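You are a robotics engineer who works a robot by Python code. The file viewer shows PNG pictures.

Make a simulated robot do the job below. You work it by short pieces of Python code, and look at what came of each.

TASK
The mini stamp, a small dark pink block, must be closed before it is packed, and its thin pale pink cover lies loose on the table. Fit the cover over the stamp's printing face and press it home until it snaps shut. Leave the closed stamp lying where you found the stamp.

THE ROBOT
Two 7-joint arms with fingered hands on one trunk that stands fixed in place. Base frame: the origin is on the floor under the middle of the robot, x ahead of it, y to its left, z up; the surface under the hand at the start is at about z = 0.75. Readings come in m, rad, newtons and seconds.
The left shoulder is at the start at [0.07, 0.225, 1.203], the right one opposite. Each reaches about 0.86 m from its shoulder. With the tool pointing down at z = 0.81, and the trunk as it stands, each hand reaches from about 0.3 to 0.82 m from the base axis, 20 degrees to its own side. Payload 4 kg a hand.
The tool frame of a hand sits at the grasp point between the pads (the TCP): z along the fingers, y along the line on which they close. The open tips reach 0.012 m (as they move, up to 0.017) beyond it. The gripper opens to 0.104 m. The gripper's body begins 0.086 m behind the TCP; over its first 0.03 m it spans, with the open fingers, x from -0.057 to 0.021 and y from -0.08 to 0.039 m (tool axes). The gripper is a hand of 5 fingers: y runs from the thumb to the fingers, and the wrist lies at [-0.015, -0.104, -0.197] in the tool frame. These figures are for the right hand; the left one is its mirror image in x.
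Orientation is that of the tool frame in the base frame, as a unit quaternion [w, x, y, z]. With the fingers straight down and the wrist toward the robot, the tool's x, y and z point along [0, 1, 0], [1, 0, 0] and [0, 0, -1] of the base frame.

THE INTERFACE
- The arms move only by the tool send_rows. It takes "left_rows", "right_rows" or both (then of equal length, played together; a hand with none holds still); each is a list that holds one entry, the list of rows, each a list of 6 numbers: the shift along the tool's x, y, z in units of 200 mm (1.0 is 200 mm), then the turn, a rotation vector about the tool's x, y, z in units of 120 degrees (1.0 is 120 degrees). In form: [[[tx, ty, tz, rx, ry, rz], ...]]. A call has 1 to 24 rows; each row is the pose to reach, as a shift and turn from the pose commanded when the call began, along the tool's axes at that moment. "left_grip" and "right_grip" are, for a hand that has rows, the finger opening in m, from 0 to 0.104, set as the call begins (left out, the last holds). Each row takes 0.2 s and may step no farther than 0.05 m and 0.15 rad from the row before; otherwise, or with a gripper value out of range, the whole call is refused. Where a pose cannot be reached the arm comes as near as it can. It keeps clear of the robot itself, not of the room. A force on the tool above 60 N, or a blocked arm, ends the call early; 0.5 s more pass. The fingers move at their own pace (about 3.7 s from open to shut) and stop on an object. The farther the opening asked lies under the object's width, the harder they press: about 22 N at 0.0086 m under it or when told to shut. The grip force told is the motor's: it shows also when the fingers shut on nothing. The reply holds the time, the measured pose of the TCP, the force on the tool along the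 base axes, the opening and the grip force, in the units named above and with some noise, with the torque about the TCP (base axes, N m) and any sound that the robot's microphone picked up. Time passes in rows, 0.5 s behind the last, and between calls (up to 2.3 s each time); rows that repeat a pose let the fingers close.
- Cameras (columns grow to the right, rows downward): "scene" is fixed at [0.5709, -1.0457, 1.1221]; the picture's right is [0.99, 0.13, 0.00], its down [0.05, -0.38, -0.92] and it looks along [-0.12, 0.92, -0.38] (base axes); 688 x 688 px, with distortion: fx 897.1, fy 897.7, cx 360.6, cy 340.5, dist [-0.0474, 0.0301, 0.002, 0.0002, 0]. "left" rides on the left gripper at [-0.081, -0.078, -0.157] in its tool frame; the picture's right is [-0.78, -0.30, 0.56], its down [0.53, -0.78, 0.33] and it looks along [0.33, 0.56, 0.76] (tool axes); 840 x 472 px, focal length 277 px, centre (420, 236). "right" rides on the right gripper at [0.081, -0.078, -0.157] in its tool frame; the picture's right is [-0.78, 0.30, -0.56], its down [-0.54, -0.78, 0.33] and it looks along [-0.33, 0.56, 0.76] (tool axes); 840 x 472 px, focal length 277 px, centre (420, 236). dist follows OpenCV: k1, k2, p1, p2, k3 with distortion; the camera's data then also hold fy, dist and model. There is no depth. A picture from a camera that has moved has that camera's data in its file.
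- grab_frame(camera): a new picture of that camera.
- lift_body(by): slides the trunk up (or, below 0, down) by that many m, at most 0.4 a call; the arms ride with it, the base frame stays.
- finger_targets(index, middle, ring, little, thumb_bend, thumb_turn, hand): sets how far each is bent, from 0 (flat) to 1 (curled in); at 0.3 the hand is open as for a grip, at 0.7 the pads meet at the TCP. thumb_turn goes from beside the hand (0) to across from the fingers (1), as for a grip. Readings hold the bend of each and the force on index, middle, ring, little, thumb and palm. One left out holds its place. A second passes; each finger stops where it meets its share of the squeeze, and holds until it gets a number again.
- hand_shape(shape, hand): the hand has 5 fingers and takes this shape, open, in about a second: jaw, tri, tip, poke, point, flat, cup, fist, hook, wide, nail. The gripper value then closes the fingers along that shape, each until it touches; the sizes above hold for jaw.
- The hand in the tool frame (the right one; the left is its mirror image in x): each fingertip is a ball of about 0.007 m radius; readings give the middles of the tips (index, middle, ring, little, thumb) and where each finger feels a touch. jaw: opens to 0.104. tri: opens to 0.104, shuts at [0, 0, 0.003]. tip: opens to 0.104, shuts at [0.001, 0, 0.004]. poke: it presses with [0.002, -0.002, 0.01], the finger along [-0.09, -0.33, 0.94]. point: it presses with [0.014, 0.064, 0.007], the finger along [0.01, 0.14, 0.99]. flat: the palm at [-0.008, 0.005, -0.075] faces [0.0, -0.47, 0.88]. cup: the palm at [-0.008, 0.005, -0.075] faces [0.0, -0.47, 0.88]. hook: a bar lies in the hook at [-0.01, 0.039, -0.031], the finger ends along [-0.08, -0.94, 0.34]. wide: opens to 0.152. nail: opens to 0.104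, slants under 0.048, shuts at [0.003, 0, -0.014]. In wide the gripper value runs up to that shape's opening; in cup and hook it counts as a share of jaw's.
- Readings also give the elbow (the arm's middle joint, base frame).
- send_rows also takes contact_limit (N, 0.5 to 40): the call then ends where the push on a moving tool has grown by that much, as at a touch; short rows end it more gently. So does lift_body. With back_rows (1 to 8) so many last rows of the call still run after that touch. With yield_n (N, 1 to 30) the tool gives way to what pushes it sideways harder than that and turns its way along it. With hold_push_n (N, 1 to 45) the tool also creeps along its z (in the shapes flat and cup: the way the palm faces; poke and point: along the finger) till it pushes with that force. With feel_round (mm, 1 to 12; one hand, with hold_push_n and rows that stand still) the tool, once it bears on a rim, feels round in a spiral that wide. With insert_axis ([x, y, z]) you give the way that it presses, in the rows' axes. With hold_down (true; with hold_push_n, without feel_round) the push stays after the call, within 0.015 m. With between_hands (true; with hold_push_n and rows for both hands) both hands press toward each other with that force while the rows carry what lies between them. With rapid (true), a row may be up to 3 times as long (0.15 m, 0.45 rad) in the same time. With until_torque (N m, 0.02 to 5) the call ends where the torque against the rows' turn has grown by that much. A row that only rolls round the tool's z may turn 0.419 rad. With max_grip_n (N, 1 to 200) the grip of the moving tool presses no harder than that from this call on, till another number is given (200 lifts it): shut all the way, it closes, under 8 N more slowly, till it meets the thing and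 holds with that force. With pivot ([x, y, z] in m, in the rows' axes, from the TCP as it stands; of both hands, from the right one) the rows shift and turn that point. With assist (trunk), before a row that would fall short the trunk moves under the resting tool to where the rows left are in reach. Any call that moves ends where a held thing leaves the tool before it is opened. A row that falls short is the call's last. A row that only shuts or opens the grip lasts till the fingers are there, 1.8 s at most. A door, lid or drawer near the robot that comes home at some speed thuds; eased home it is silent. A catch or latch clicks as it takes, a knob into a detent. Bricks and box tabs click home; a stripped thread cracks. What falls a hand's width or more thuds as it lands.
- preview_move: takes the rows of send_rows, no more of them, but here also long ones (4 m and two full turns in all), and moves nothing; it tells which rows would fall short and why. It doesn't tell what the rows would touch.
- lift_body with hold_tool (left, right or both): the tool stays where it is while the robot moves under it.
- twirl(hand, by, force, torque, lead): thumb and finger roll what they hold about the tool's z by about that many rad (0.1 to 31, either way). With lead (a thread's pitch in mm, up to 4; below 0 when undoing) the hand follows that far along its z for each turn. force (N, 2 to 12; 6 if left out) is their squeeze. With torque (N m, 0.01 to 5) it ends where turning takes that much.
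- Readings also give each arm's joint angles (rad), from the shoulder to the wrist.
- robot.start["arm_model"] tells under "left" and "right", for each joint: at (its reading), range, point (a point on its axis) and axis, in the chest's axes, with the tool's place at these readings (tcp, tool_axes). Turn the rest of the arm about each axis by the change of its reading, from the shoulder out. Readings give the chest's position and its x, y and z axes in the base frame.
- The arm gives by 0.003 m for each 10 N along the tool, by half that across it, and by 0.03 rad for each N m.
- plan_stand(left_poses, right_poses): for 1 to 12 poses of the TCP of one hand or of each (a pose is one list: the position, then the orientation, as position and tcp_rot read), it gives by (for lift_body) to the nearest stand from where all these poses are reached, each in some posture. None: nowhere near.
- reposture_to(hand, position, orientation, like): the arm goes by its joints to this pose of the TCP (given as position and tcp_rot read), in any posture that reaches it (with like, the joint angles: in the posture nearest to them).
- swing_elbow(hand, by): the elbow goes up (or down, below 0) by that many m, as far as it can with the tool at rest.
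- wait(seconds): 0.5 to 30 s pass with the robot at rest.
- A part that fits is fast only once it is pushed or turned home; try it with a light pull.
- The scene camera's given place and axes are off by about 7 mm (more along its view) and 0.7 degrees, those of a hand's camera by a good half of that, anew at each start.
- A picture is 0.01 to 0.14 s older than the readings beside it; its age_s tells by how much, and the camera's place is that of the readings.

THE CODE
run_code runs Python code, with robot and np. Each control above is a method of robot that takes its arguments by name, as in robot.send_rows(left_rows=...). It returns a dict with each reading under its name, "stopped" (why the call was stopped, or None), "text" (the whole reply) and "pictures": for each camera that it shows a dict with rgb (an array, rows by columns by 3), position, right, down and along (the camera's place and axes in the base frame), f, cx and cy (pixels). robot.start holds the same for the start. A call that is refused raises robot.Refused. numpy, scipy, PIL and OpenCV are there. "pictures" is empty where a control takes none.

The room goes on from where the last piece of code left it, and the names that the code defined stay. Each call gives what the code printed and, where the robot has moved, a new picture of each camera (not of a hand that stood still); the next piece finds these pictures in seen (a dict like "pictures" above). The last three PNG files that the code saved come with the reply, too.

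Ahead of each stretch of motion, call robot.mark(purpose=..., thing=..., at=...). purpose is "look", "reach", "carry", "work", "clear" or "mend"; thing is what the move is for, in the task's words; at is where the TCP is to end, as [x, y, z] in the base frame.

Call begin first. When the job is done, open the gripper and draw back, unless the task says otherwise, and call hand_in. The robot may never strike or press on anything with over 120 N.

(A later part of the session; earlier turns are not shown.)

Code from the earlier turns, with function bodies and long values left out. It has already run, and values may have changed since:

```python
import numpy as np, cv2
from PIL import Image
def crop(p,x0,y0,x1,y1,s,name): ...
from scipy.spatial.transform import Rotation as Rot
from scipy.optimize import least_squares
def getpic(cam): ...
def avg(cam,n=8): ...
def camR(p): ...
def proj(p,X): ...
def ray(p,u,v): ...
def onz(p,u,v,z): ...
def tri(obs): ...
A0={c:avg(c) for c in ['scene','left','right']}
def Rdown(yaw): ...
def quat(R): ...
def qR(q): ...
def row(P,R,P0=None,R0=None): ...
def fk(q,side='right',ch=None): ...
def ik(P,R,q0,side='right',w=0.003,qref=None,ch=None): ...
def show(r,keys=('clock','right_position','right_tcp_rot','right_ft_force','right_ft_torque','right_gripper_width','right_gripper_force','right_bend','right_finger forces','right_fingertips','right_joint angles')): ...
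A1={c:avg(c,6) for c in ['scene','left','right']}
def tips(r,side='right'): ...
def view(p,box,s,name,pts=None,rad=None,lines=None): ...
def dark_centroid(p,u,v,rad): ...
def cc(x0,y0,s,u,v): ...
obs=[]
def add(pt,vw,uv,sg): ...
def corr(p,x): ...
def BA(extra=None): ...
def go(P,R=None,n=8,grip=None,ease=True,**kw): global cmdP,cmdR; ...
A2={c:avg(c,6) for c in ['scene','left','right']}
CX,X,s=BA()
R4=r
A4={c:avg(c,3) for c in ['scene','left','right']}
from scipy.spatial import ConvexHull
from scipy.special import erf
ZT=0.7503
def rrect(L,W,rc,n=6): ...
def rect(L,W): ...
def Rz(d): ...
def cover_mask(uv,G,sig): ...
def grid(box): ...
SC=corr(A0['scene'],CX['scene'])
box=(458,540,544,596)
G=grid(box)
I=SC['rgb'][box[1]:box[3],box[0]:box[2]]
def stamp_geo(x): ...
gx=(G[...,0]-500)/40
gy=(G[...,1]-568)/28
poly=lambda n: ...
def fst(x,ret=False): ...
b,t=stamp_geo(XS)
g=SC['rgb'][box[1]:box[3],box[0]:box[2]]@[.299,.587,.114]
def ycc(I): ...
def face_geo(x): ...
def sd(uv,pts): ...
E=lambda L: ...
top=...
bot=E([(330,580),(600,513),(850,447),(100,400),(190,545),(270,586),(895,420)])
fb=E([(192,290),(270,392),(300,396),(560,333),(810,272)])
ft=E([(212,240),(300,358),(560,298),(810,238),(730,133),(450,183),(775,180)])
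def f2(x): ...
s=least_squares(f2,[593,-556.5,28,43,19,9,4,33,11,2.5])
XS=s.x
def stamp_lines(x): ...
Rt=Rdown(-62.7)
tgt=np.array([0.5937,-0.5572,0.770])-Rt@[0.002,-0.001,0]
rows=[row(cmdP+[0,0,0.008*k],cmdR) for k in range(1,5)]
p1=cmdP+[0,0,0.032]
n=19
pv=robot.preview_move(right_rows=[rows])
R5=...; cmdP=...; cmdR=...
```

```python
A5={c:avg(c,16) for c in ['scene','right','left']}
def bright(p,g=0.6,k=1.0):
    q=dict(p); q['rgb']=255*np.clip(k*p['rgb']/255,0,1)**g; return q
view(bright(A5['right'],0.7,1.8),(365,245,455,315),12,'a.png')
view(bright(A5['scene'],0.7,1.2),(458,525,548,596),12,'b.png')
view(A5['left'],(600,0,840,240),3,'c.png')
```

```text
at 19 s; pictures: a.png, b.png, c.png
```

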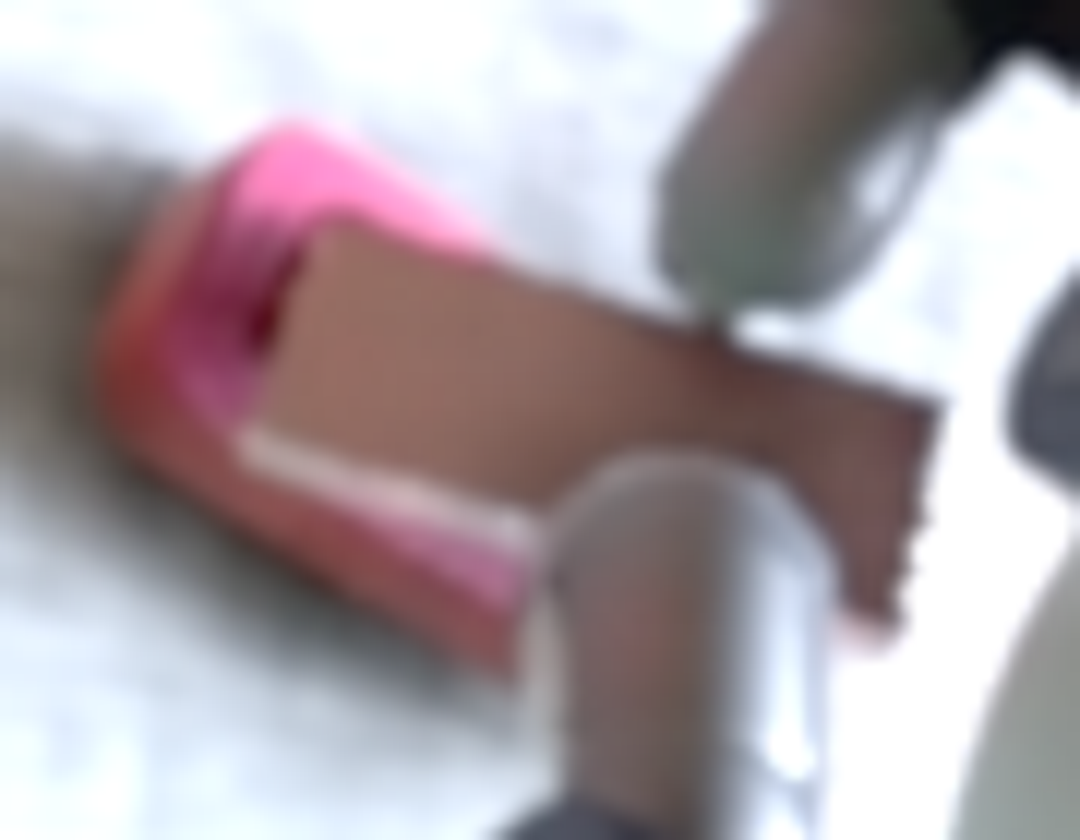

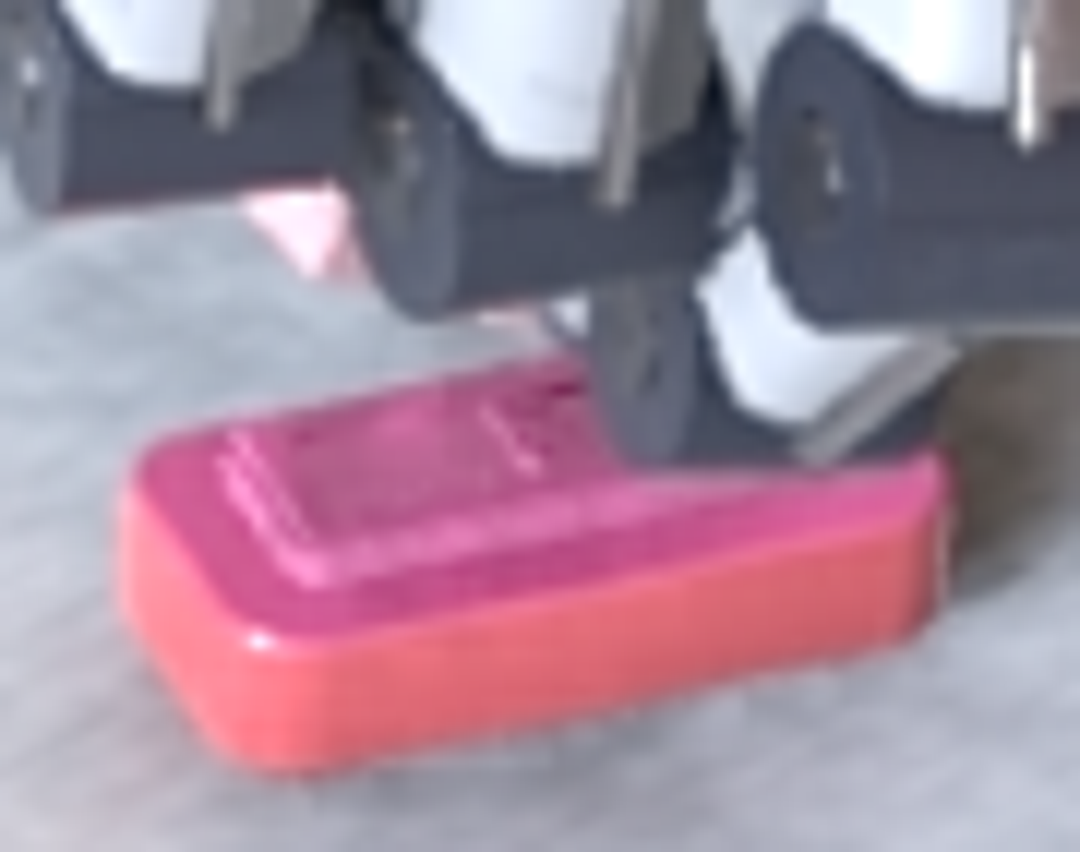

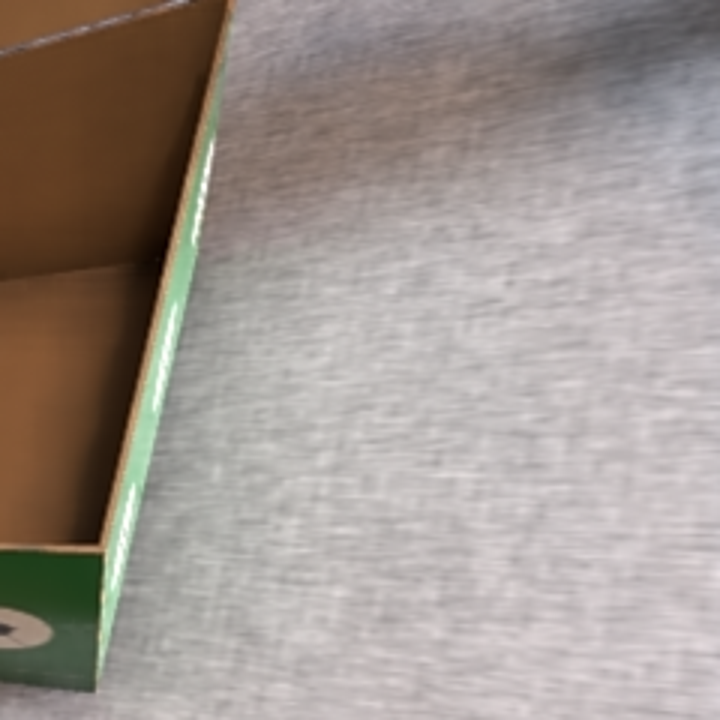

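```python
E=lambda L:[cc(458,525,12,*a) for a in L]
top=E([(400,627),(650,573),(880,526),(140,490),(222,610),(190,432),(450,378),(290,645),(145,455),(940,495)])
bot=E([(400,755),(650,697),(880,645),(128,610),(215,740),(290,775),(930,615)])
fb=E([(220,470),(305,583),(400,570),(600,527)])
ft=E([(238,430),(325,552),(500,512)])
def f3(y):
    return f2(np.r_[y,XS[3:]])
s=least_squares(f3,XS[:3]); XS2=np.r_[s.x,XS[3:]]; print(XS2,np.round(s.fun,2))
CL,CW,CH=0.0372,0.0142,0.0045
def cov_pts(c,R): # c = centre of top face
    t=rect(CL,CW)@R.T+c; return t,t-R[:,2]*CH
def cov_lines(c,R):
    t,b=cov_pts(c,R); return [np.r_[t,t[:1]],np.r_[b,b[:1]]]
# cover frame: x = tool x, y = -tool y, z = up
def fitcov(p,corners,c0,R0,extra=None):
    def f(x):
        R=R0@Rot.from_rotvec(x[3:]).as_matrix(); t,b=cov_pts(c0+x[:3]/1e3,R)
        return np.r_[np.concatenate([proj(p,t[i])[0]-uv for i,uv in corners.items()]),[] if extra is None else extra(t,b)]
    s=least_squares(f,np.zeros(6)); return c0+s.x[:3]/1e3,R0@Rot.from_rotvec(s.x[3:]).as_matrix(),s
F=np.diag([1,-1,-1.])
V4=corr(A4['right'],CX['right']); V5=corr(A5['right'],CX['right'])
for r_,V,cor,ex in [(R4,V4,{0:cc(360,230,9,330,405),1:cc(360,230,9,742,658),2:cc(360,230,9,787,490),3:cc(360,230,9,402,233)},None),
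                 (R5,V5,{0:cc(365,245,12,250,425),1:cc(365,245,12,893,635),2:cc(365,245,12,945,405),3:cc(365,245,12,322,212)},None),
                 (R5,V5,{0:cc(365,245,12,250,425),1:cc(365,245,12,893,635),2:cc(365,245,12,945,405),3:cc(365,245,12,322,212)},lambda t,b:0.3*(proj(SC,b[2])[0]-cc(458,525,12,317,280)))]:
    Rt_=qR(r_['right_tcp_rot']); Pt=np.array(r_['right_position'])
    c,R,s=fitcov(V,cor,Pt+Rt_@[0.002,0,-0.011],Rt_@F,ex)
    print('centre',c,'in tool',Rt_.T@(c-Pt),'rot deg',np.degrees(s.x[3:]),np.round(s.fun,2)); print(cov_pts(c,R)[1])
view(bright(V5,0.7,1.6),(365,245,455,315),12,'a.png',lines=cov_lines(c,R)+stamp_lines(XS2))
view(bright(corr(A5['scene'],CX['scene']),0.7,1.2),(458,525,548,596),12,'b.png',lines=cov_lines(c,R)+stamp_lines(XS2))
```

```text
[ 595.2104 -557.828    25.1478   42.6747   19.7238    8.6902    4.4689
   32.9817   10.9485    2.694 ] [-0.1  -0.07  0.18  0.06  0.15 -0.17 -0.23  0.13 -0.16  0.23 -0.17 -0.32
 -0.38  0.13  0.07 -0.04 -0.01  0.26 -0.19 -0.12 -0.11  0.11  0.14  0.04]
centre [ 0.5297 -0.4     0.7569] in tool [ 0.0028 -0.0007 -0.0133] rot deg [ 0.6409 -0.4125 -0.2246] [ 0.15 -0.08 -0.13  0.12  0.13 -0.11 -0.15  0.07]
[[ 0.5115 -0.3918  0.7525]
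 [ 0.5377 -0.4183  0.7524]
 [ 0.5478 -0.4083  0.7523]
 [ 0.5216 -0.3818  0.7524]]
centre [ 0.5972 -0.5589  0.7715] in tool [ 0.0038  0.001  -0.0026] rot deg [ 2.27   24.2223  2.8567] [-0.21  0.2   0.11 -0.21 -0.12  0.18  0.23 -0.18]
[[ 0.6066 -0.5448  0.76  ]
 [ 0.5774 -0.5622  0.7753]
 [ 0.5845 -0.5745  0.7747]
 [ 0.6136 -0.5572  0.7594]]
centre [ 0.5978 -0.5571  0.7739] in tool [ 0.0051 -0.0003 -0.005 ] rot deg [ 3.5461 29.896  -0.0909] [-1.09 -0.04  0.19 -0.12  0.85  0.37  0.3   0.12  1.11  0.82]
[[ 0.6067 -0.544   0.7611]
 [ 0.5783 -0.5592  0.7796]
 [ 0.5846 -0.5719  0.7789]
 [ 0.613  -0.5567  0.7603]]
at 19 s; pictures: a.png, b.png
```

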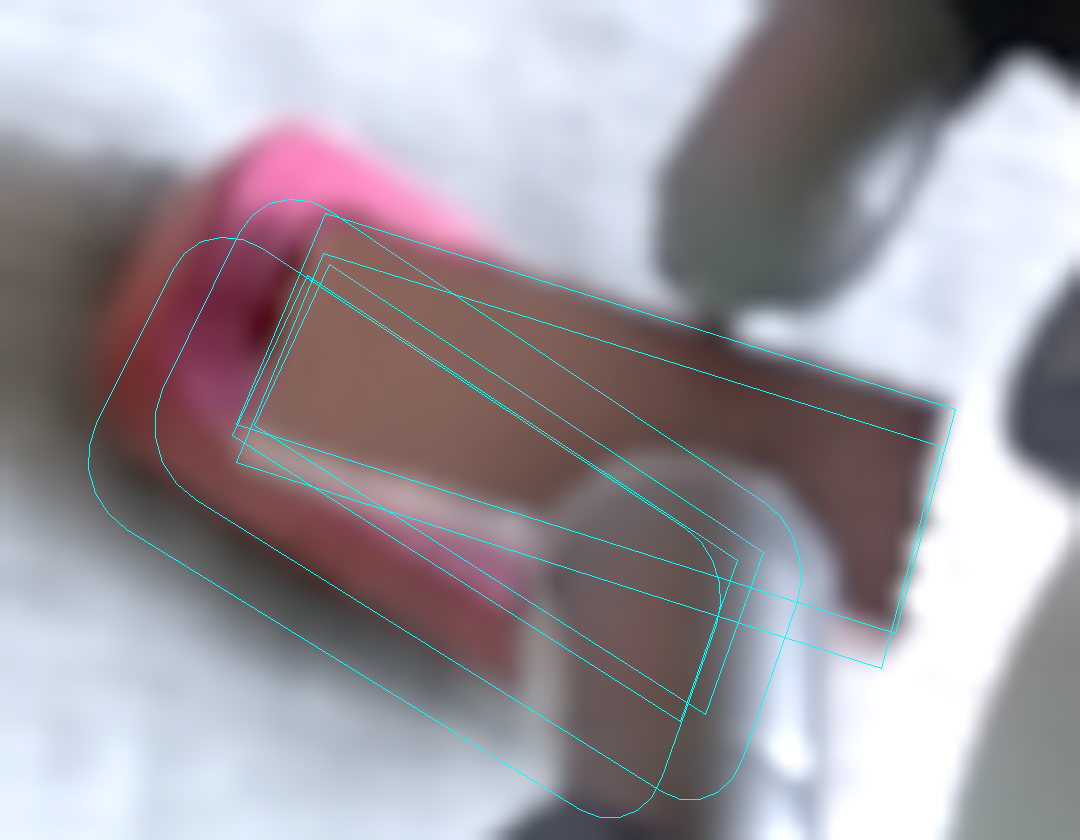

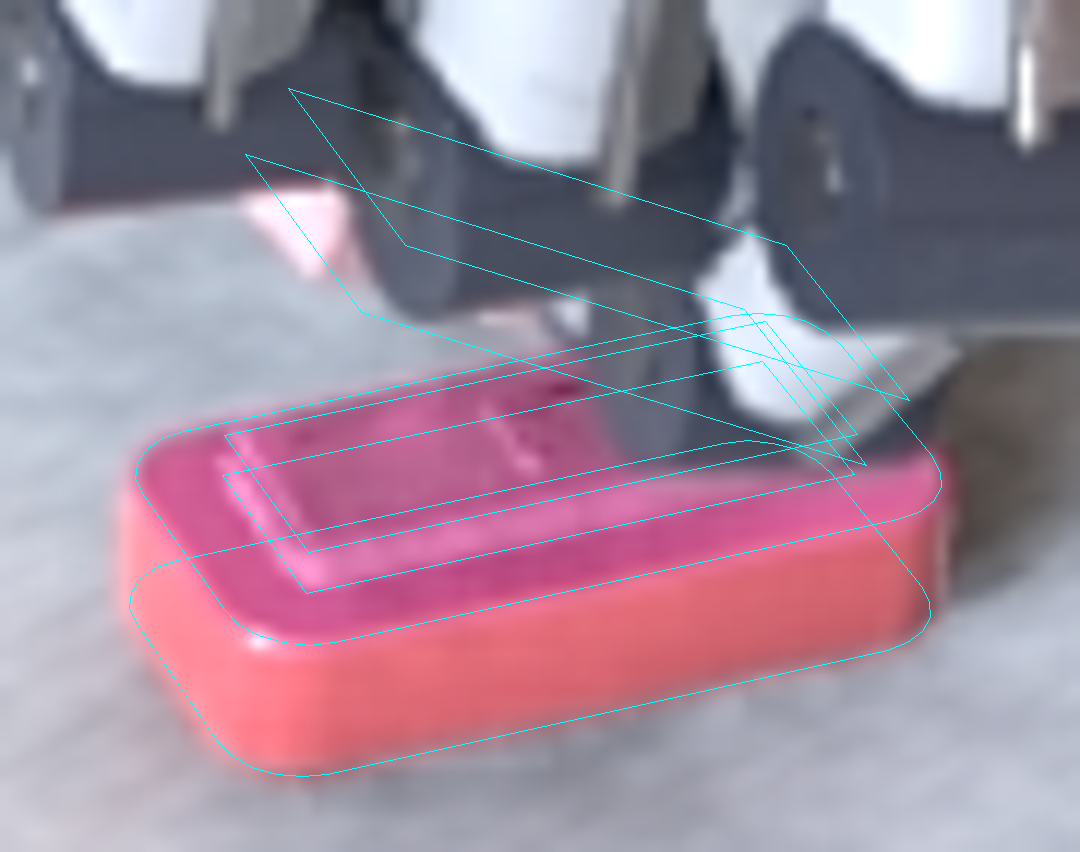

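```python
from scipy import ndimage as ni
def lum(p): return p['rgb']@np.array([.299,.587,.114])
def rectify(p,x0,x1,y0,y1,res=0.0007,z=ZT,col=False):
    xs=np.arange(x0,x1,res); ys=np.arange(y1,y0,-res); Xg,Yg=np.meshgrid(xs,ys)
    Pw=np.c_[Xg.ravel(),Yg.ravel(),np.full(Xg.size,z)]
    uv=proj(p,Pw).reshape(*Xg.shape,2).astype(np.float32)
    return cv2.remap((p['rgb'] if col else lum(p)).astype(np.float32),uv[...,0],uv[...,1],cv2.INTER_CUBIC)
def hp(a,s1=1.5,s2=8):
    l=np.log(np.clip(a,5,None)); return ni.gaussian_filter(l,s1)-ni.gaussian_filter(l,s2)
bx=(0.50,0.76,-0.66,-0.42)
a=rectify(SC,*bx); b=rectify(V5,*bx)
Image.fromarray(np.clip(128+1800*np.c_[hp(a),hp(b)],0,255).astype(np.uint8)).resize((a.shape[1]*4,a.shape[0]*2)).save('a.png')
```

```text
at 19 s; pictures: a.png
```

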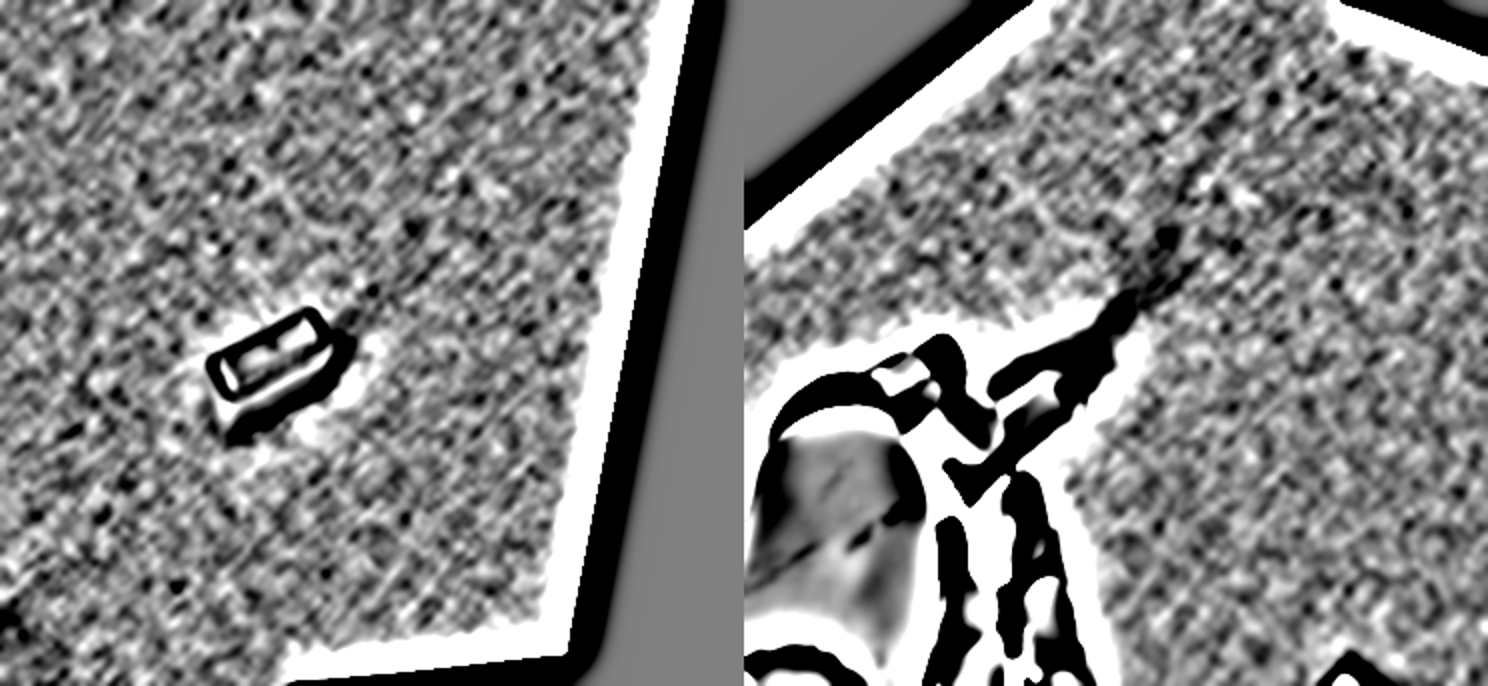

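```python
BX=(0.36,0.76,-0.68,-0.24); RES=0.0007
def valid_mask(p):
    c=rectify(p,*BX,col=True); g=c@[.299,.587,.114]
    sat=(c.max(-1)-c.min(-1))/(g+1); h=hp(g,1.5,5)
    bad=(g<60)|(sat>0.3)|(abs(h)>0.09)
    return ~ni.binary_dilation(bad,iterations=8)
REF=hp(rectify(SC,*BX),1.2,5); REFM=valid_mask(SC); SCref=dict(SC)
def matches(V,hw=22,sr=16,step=22):
    b=hp(rectify(V,*BX),1.2,5); bm=valid_mask(V); out=[]
    H_,W_=b.shape
    for y in range(hw+sr,H_-hw-sr-1,step):
        for x in range(hw+sr,W_-hw-sr-1,step):
            if not(bm[y-hw:y+hw+1,x-hw:x+hw+1].all() and REFM[y-hw:y+hw+1,x-hw:x+hw+1].all()): continue
            m=cv2.matchTemplate(REF[y-hw-sr:y+hw+sr+1,x-hw-sr:x+hw+sr+1].astype(np.float32),b[y-hw:y+hw+1,x-hw:x+hw+1].astype(np.float32),cv2.TM_CCOEFF_NORMED)
            j,i=np.unravel_index(m.argmax(),m.shape)
            if m.max()<0.55 or min(i,j)==0 or max(i,j)==2*sr: continue
            dx=0.5*(m[j,i-1]-m[j,i+1])/(m[j,i-1]-2*m[j,i]+m[j,i+1]); dy=0.5*(m[j-1,i]-m[j+1,i])/(m[j-1,i]-2*m[j,i]+m[j+1,i])
            w=lambda x,y:[BX[0]+x*RES,BX[3]-y*RES,ZT]
            out.append(np.r_[proj(SCref,w(x+i-sr+dx,y+j-sr+dy))[0],proj(V,w(x,y))[0]])
    return np.array(out)
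HV={'r1':A1['right'],'r2':A2['right'],'r4':A4['right'],'r5':A5['right']}
MT={k:matches(corr(p,CX['right'])) for k,p in HV.items()}
print({k:len(m) for k,m in MT.items()})
def onzN(p,uv,z):
    K=np.array([[p['f'],0,p['cx']],[0,p.get('fy',p['f']),p['cy']],[0,0,1]])
    xy=cv2.undistortPoints(np.ascontiguousarray(uv)[:,None,:],K,np.array(p.get('dist',np.zeros(5)),float))[:,0]
    d=np.c_[xy,np.ones(len(xy))]@camR(p); return p['position']+d*((z-p['position'][2])/d[:,2])[:,None]
keys=[k for k in HV if len(MT[k])]
def hcam(k,x):
    i=keys.index(k); q=corr(corr(HV[k],x[6:12]),x[14+6*i:20+6*i]); q['f']=q['f']*(1+x[12]); return q
def scam(x):
    q=corr(A0['scene'],x[:6]); q['f']*=1+x[13]; q['fy']*=1+x[13]; return q
def fba(x):
    s_=scam(x); res=[]
    for k in keys: res.append(((proj(hcam(k,x),onzN(s_,MT[k][:,:2],ZT))-MT[k][:,2:])/0.25).ravel())
    for n in ['e1','e2']:
        ob=[((s_ if o[1]=='s' else hcam(o[1],x)),*o[2]) for o in obs if o[0]==n and o[1] in keys+['s']]
        Xp=tri(ob)[0]; res+= [(proj(p,Xp)[0]-[u,v])/0.3 for p,u,v in ob]
    pr=x/np.r_[.004,.004,.007,[.007]*3,[.0025]*3,[.004]*3,.004,.004,([.0007]*3+[.002]*3)*len(keys)]
    return np.r_[np.concatenate(res),pr]
s=least_squares(fba,np.r_[CX['scene'],CX['right'],0,0,np.zeros(6*len(keys))],x_scale=.003,loss='soft_l1'); XB=s.x
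print(XB[:6],XB[6:12],XB[12:14]);print(XB[14:].reshape(-1,6)); print(np.median(abs(s.fun))*.25)
SC2=scam(XB); V5=hcam('r5',XB)
SC=SC2
s=least_squares(f2,XS2); XS2=s.x; print(XS2)
print([onz(SC2,*cc(385,420,12,u,v),ZT+0.0045) for u,v in [(178,270),(330,203),(685,410),(530,478)]])
view(bright(V5,0.7,1.6),(365,245,455,315),12,'a.png',lines=stamp_lines(XS2))
```

```text
{'r1': 89, 'r2': 53, 'r4': 46, 'r5': 54}
[-0.0003  0.0043 -0.0152  0.0003  0.004  -0.0078] [ 0.0005  0.003   0.0004  0.001  -0.0047  0.0014] [0.0028 0.0028]
[[-0.0003 -0.0001  0.0001  0.0008 -0.      0.0012]
 [ 0.0003 -0.0001  0.0003 -0.0001 -0.0009 -0.0012]
 [-0.0003  0.0005  0.0003  0.0015 -0.0008 -0.0007]
 [ 0.0004 -0.0001 -0.0009 -0.0024  0.001   0.0012]]
0.04507956629174714
[ 596.9334 -560.7378   25.2592   43.0834   19.5816    8.4923    4.4254
   32.5236   11.1695    2.7447]
[array([ 0.5127, -0.3958,  0.7548]), array([ 0.5225, -0.3848,  0.7548]), array([ 0.5491, -0.4114,  0.7548]), array([ 0.5391, -0.4218,  0.7548])]
at 19 s; pictures: a.png
```

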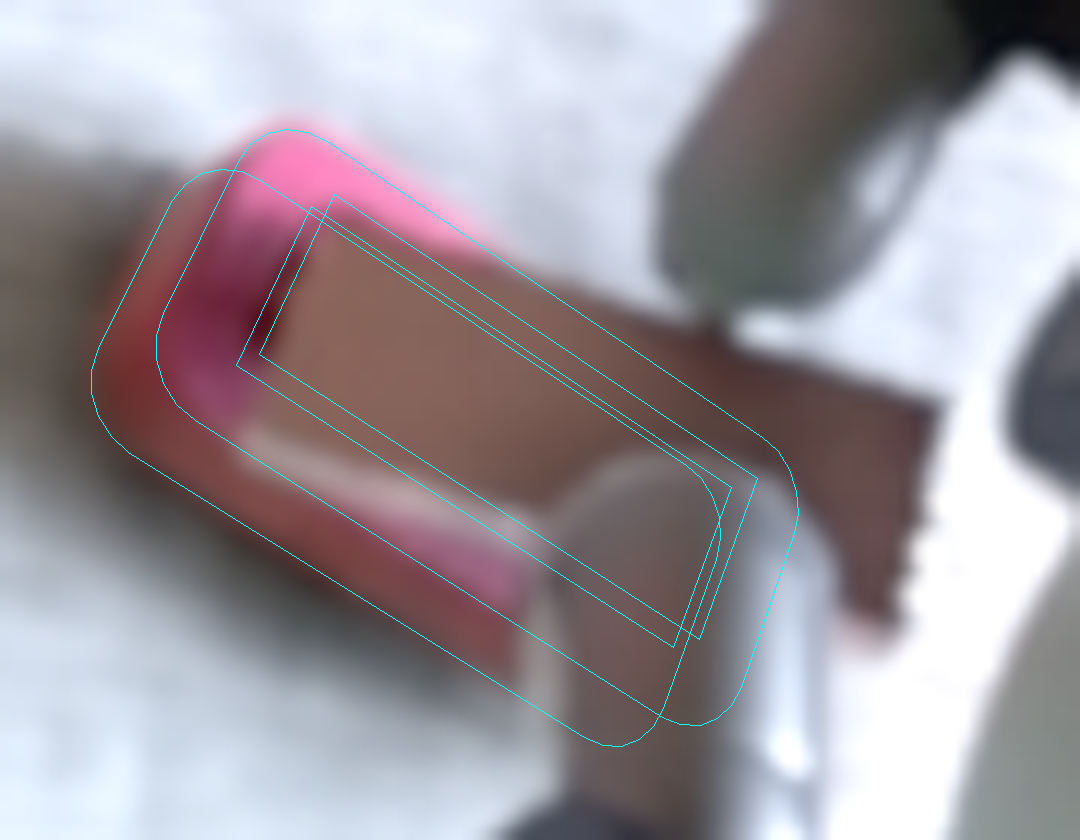

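```python
V4=hcam('r4',XB)
def fdim(x):
    t=rect(x[3]/1e3,x[4]/1e3)@Rz(x[2]).T+[x[0]/1e3,x[1]/1e3,ZT+x[5]/1e3]; b=t-[0,0,x[5]/1e3]
    r_=[proj(SC2,t[i])[0]-cc(385,420,12,*uv) for i,uv in {0:(178,270),3:(330,203),2:(685,410),1:(530,478)}.items()]
    r_+=[proj(SC2,b[i])[0]-cc(385,420,12,*uv) for i,uv in {0:(177,316),2:(684,460),1:(528,528)}.items()]
    r_+=[proj(hcam('r2',XB),t[i])[0]-cc(350,230,9,*uv) for i,uv in {0:(265,488),3:(330,337),2:(688,553)}.items()]
    return np.concatenate(r_)
s=least_squares(fdim,[531,-403,135,37,14,4.5]); print(s.x,np.round(s.fun,2))
CL,CW,CH=s.x[3:]/1e3
def instamp(P_,xs=None):
    xs=XS2 if xs is None else xs
    return (np.atleast_2d(P_)-[xs[0]/1e3,xs[1]/1e3,ZT+xs[5]/1e3])@Rz(xs[2])*1e3
cor5={0:cc(365,245,12,250,425),1:cc(365,245,12,893,635),2:cc(365,245,12,945,405),3:cc(365,245,12,322,212)}
for r_,V,cor,ex in [(R4,V4,{0:cc(360,230,9,330,405),1:cc(360,230,9,742,658),2:cc(360,230,9,787,490),3:cc(360,230,9,402,233)},lambda t,b:(b[:,2]-ZT)*3e3),
                 (R5,V5,cor5,None),
                 (R5,V5,cor5,lambda t,b:1.5*(proj(SC2,b[2])[0]-cc(458,525,12,317,280)))]:
    Rt_=qR(r_['right_tcp_rot']); Pt=np.array(r_['right_position'])
    c,R,s=fitcov(V,cor,Pt+Rt_@[0.002,0,-0.011],Rt_@F,ex)
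    print('centre',c,'in tool',Rt_.T@(c-Pt),'rot deg',np.degrees(s.x[3:]),np.round(s.fun,2)); print(instamp(cov_pts(c,R)[1]),instamp(c))
view(bright(V5,0.7,1.6),(365,245,455,315),12,'a.png',lines=cov_lines(c,R))
S5=dict(SC2);S5['rgb']=A5['scene']['rgb']
view(bright(S5,0.7,1.2),(458,525,548,596),12,'b.png',lines=cov_lines(c,R))
```

```text
[ 530.8276 -402.8997  135.2161   37.323    14.1073    4.2126] [-0.02 -0.31  0.03  0.26 -0.01  0.11  0.04 -0.17  0.03  0.24 -0.06  0.42
  0.1   0.17 -0.06  0.1   0.02 -0.18 -0.22 -0.16]
centre [ 0.5309 -0.4024  0.7545] in tool [ 0.0002 -0.0015 -0.0109] rot deg [ 0.0512 -0.187  -0.4512] [ 0.25 -0.14 -0.27 -0.07  0.02 -0.04 -0.07  0.28 -0.03  0.02  0.05  0.  ]
[[ -4.9475 186.6182  -8.5013]
 [  7.3646 151.3845  -8.4855]
 [ 20.6822 156.0382  -8.4763]
 [  8.3701 191.2719  -8.4921]] [[  7.8642 171.3289  -4.2762]]
centre [ 0.5956 -0.559   0.7713] in tool [ 0.0023  0.0003 -0.0024] rot deg [ 0.9162 24.1425  3.1486] [-0.19  0.21  0.09 -0.22 -0.1   0.2   0.2  -0.18]
[[ 14.1343  10.7231   1.193 ]
 [-19.7481   7.427   16.4941]
 [-18.5162  -6.6232  16.1955]
 [ 15.3662  -3.3271   0.8943]] [[-0.463   2.1198 12.5356]]
centre [ 0.5962 -0.5575  0.7734] in tool [ 0.0036 -0.0007 -0.0045] rot deg [-2.336  29.0588  2.1012] [-1.06  0.34  0.03 -0.13  0.74 -0.32  0.03 -0.37 -0.36  0.06]
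[[ 14.3984  10.9904   1.549 ]
 [-18.1235   8.9442  19.7465]
 [-16.9578  -5.1058  20.2498]
 [ 15.564   -3.0596   2.0523]] [[ 0.7577  3.243  14.5743]]
at 19 s; pictures: a.png, b.png
```

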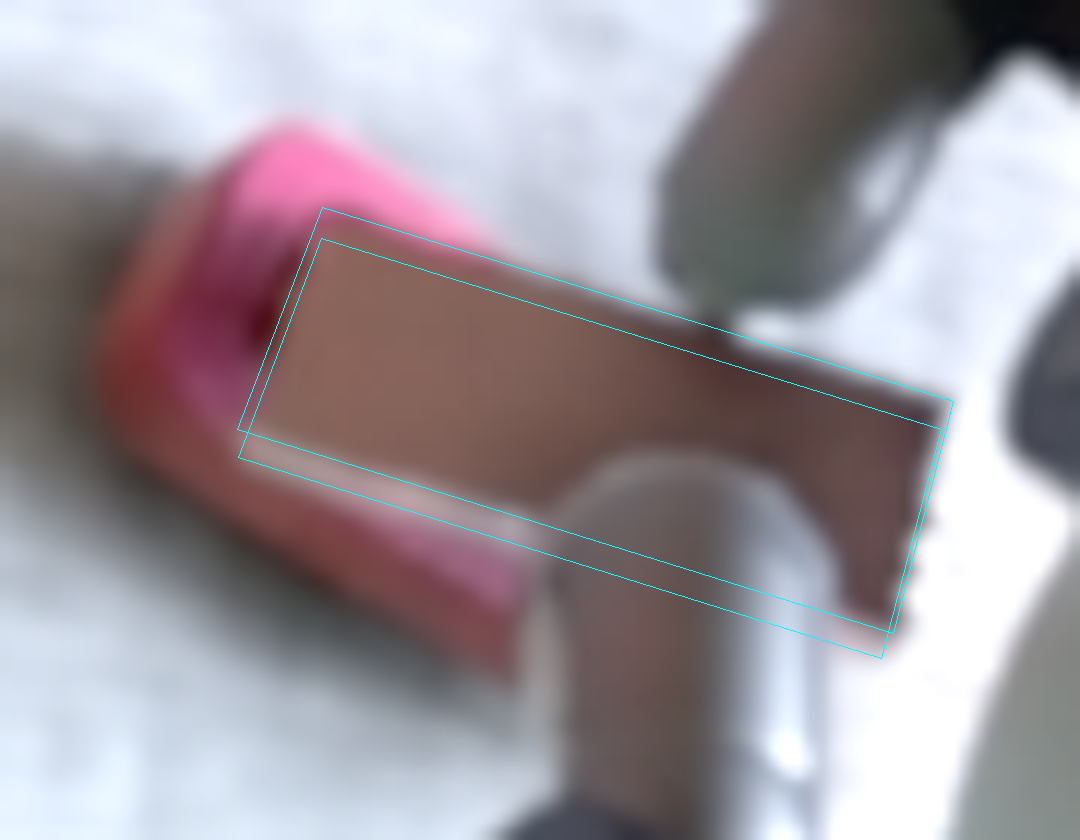

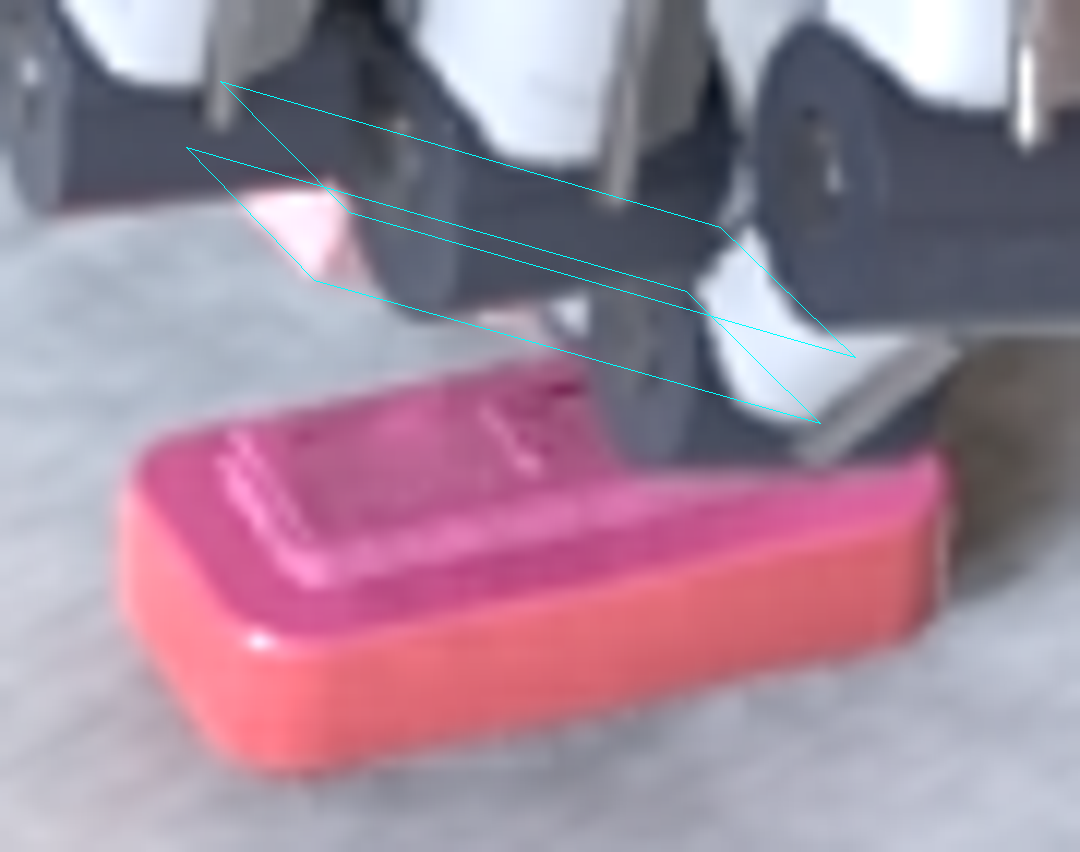

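```python
Pm=np.array(R5['right_position']); Rm=qR(R5['right_tcp_rot'])
Rc=Rm@F@Rot.from_rotvec(np.radians([-1,28.5,2.3])).as_matrix(); cc0=c.copy()
def sw(v,xs=None):
    xs=XS2 if xs is None else xs
    return Rz(xs[2])@np.array(v)/1e3+[xs[0]/1e3,xs[1]/1e3,ZT+xs[5]/1e3]
low0=cc0+Rc@[CL/2,0,-CH]; low1=sw([CL/2*1e3,0,7.5])
dR=Rot.from_matrix(Rz(XS2[2])@Rc.T).as_rotvec(); print(np.degrees(dR),low1-low0)
n=9; rows=[]; 
for k in range(1,n+1):
    u=k/n; v=max(0,(k-1)/(n-1)); s_=0.4*v+0.6*(3*v*v-2*v**3)
    lo=low0+(low1-low0)*s_; lo[2]=low0[2]+(low1[2]-low0[2])*min(1,k/2)
    D=Rot.from_rotvec(dR*s_).as_matrix(); Pk=lo+D@(Pm-low0); Rk=D@Rm
    rows.append(row(Pk,Rk,Pm,Rm))
print(Pk,Rk)
print(robot.preview_move(right_rows=[rows])['text'])
# knuckles from the scene picture, for the clearance
for nm,uv in [('little',(443,525)),('ring',(470,542)),('middle',(500,551)),('index pip',(538,552)),('index dip',(520,564))]:
    d=ray(SC2,*uv); o=Rm.T@(SC2['position']-Pm); dd=Rm.T@d
    for yy in (0.015,0.04):
        q=o+dd*(yy-o[1])/dd[1]; print(nm,q,'->z',(Pk+Rk@q)[2])
```

```text
[ 13.8714 -25.0384  -4.3196] [ 0.005  -0.0023  0.0056]
[ 0.5962 -0.5617  0.7648] [[ 0.8123  0.3953  0.4287]
 [ 0.336  -0.9182  0.21  ]
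 [ 0.4767 -0.0265 -0.8787]]
every row is in reach
right fingertips at the last pose, as now bent (base frame): [[0.597, -0.574, 0.779], [0.563, -0.573, 0.811], [0.546, -0.578, 0.81], [0.534, -0.582, 0.809], [0.585, -0.551, 0.78]]
little [-0.0477  0.015  -0.0403] ->z 0.7771383874263549
little [-0.0596  0.04   -0.0587] ->z 0.7869852816344467
ring [-0.0287  0.015  -0.0233] ->z 0.7712360183268314
ring [-0.0418  0.04   -0.0427] ->z 0.7814319451833218
middle [-0.007   0.015  -0.0111] ->z 0.7708979581888132
middle [-0.0213  0.04   -0.0313] ->z 0.781113876005425
index pip [ 0.0213  0.015  -0.0033] ->z 0.777442352856188
index pip [ 0.0052  0.04   -0.0239] ->z 0.7872712722719198
index dip [0.0084 0.015  0.0028] ->z 0.7659605070639279
index dip [-0.0068  0.04   -0.0181] ->z 0.7764683977499753
at 19 s; pictures: scene
```

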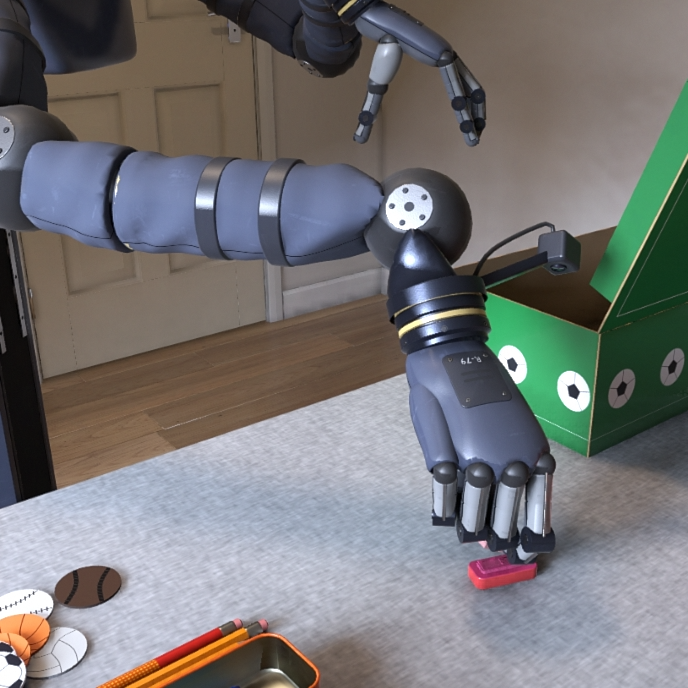

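```python
def applyrow(rw):
    global cmdP,cmdR
    cmdP=cmdP+cmdR@np.array(rw[:3])*0.2; cmdR=cmdR@Rot.from_rotvec(np.array(rw[3:])*np.radians(120)).as_matrix()
robot.mark(purpose='mend',thing='pale pink cover',at=[float(a) for a in Pk])
r=robot.send_rows(right_rows=[rows]); show(r); applyrow(rows[-1])
def register(p):
    V=corr(p,XB[6:12]); V['f']=V['f']*(1+XB[12]); m=matches(V); Pw=onzN(SC2,m[:,:2],ZT)
    s=least_squares(lambda x:np.r_[((proj(corr(V,x),Pw)-m[:,2:])/0.2).ravel(),x/np.array([.001]*3+[.003]*3)],np.zeros(6),x_scale=.003,loss='soft_l1')
    print('reg',len(m),s.x,np.median(abs(s.fun))*.2); return corr(V,s.x)
def look(n=10):
    A={c:avg(c,n) for c in ['scene','right']}; Sx=dict(SC2); Sx['rgb']=A['scene']['rgb']; return Sx,register(A['right'])
R6=r; S6,V6=look()
# cover as it was in the camera's frame
def carry_cam(Va,Vb,c,R):
    M=camR(Vb).T@camR(Va); return Vb['position']+M@(c-Va['position']),M@R
c6,Rc6=carry_cam(V5,V6,cc0,Rc); print(instamp(cov_pts(c6,Rc6)[1]))
view(bright(V6,0.7,1.6),(365,245,455,315),12,'a.png',lines=cov_lines(c6,Rc6)+stamp_lines(XS2)[:2])
view(bright(V6,0.7,1.6),(365,245,455,315),12,'b.png')
view(bright(S6,0.7,1.2),(458,525,548,596),12,'c.png',lines=cov_lines(c6,Rc6)+stamp_lines(XS2)[:2])
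```

```text
clock: 21.3
right_position: [0.596, -0.5607, 0.7644]
right_tcp_rot: [-0.066, 0.95, 0.19, 0.238]
right_ft_force: [0.4, -0.4, -0.6]
right_ft_torque: [0.01, -0.02, -0.04]
right_gripper_width: 0.0098
right_gripper_force: 4.3
right_shape: nail
right_bend: [0.74, 0.99, 1.0, 1.0, 0.5, 1.0]
right_finger forces: [4.0, 0.0, 0.0, 0.1, 3.7, 0.1]
right_fingertips: [[0.0028, 0.0113, -0.0142], [-0.0089, -0.0036, -0.0568], [-0.0254, -0.0052, -0.0641], [-0.0354, -0.0066, -0.0692], [0.0036, -0.0145, -0.0154]]
right_touch: [[-0.0004, 0.0058, -0.0085], -, -, -, [-0.0012, -0.0097, -0.0074]]
right_joint angles: [0.276, 0.688, -0.026, 1.194, 0.323, -0.834, 1.267]
right_elbow: [0.155, -0.4337, 0.9639]
right joints allow a turn about the tool's z of: [1.396, -0.524]
trunk travel left (down, up): [-0.698, 0.242]
chest position: [-0.0004, -0.0006, 1.202]
reg 56 [-0.0005 -0.0005  0.001   0.0005  0.0013  0.0007] 0.06084902314674423
[[ 19.0407   6.9285   8.3716]
 [-18.2815   7.0589   8.5691]
 [-18.3314  -7.0478   8.4581]
 [ 18.9908  -7.1782   8.2607]]
at 21 s; pictures: scene, right, a.png, b.png, c.png
```

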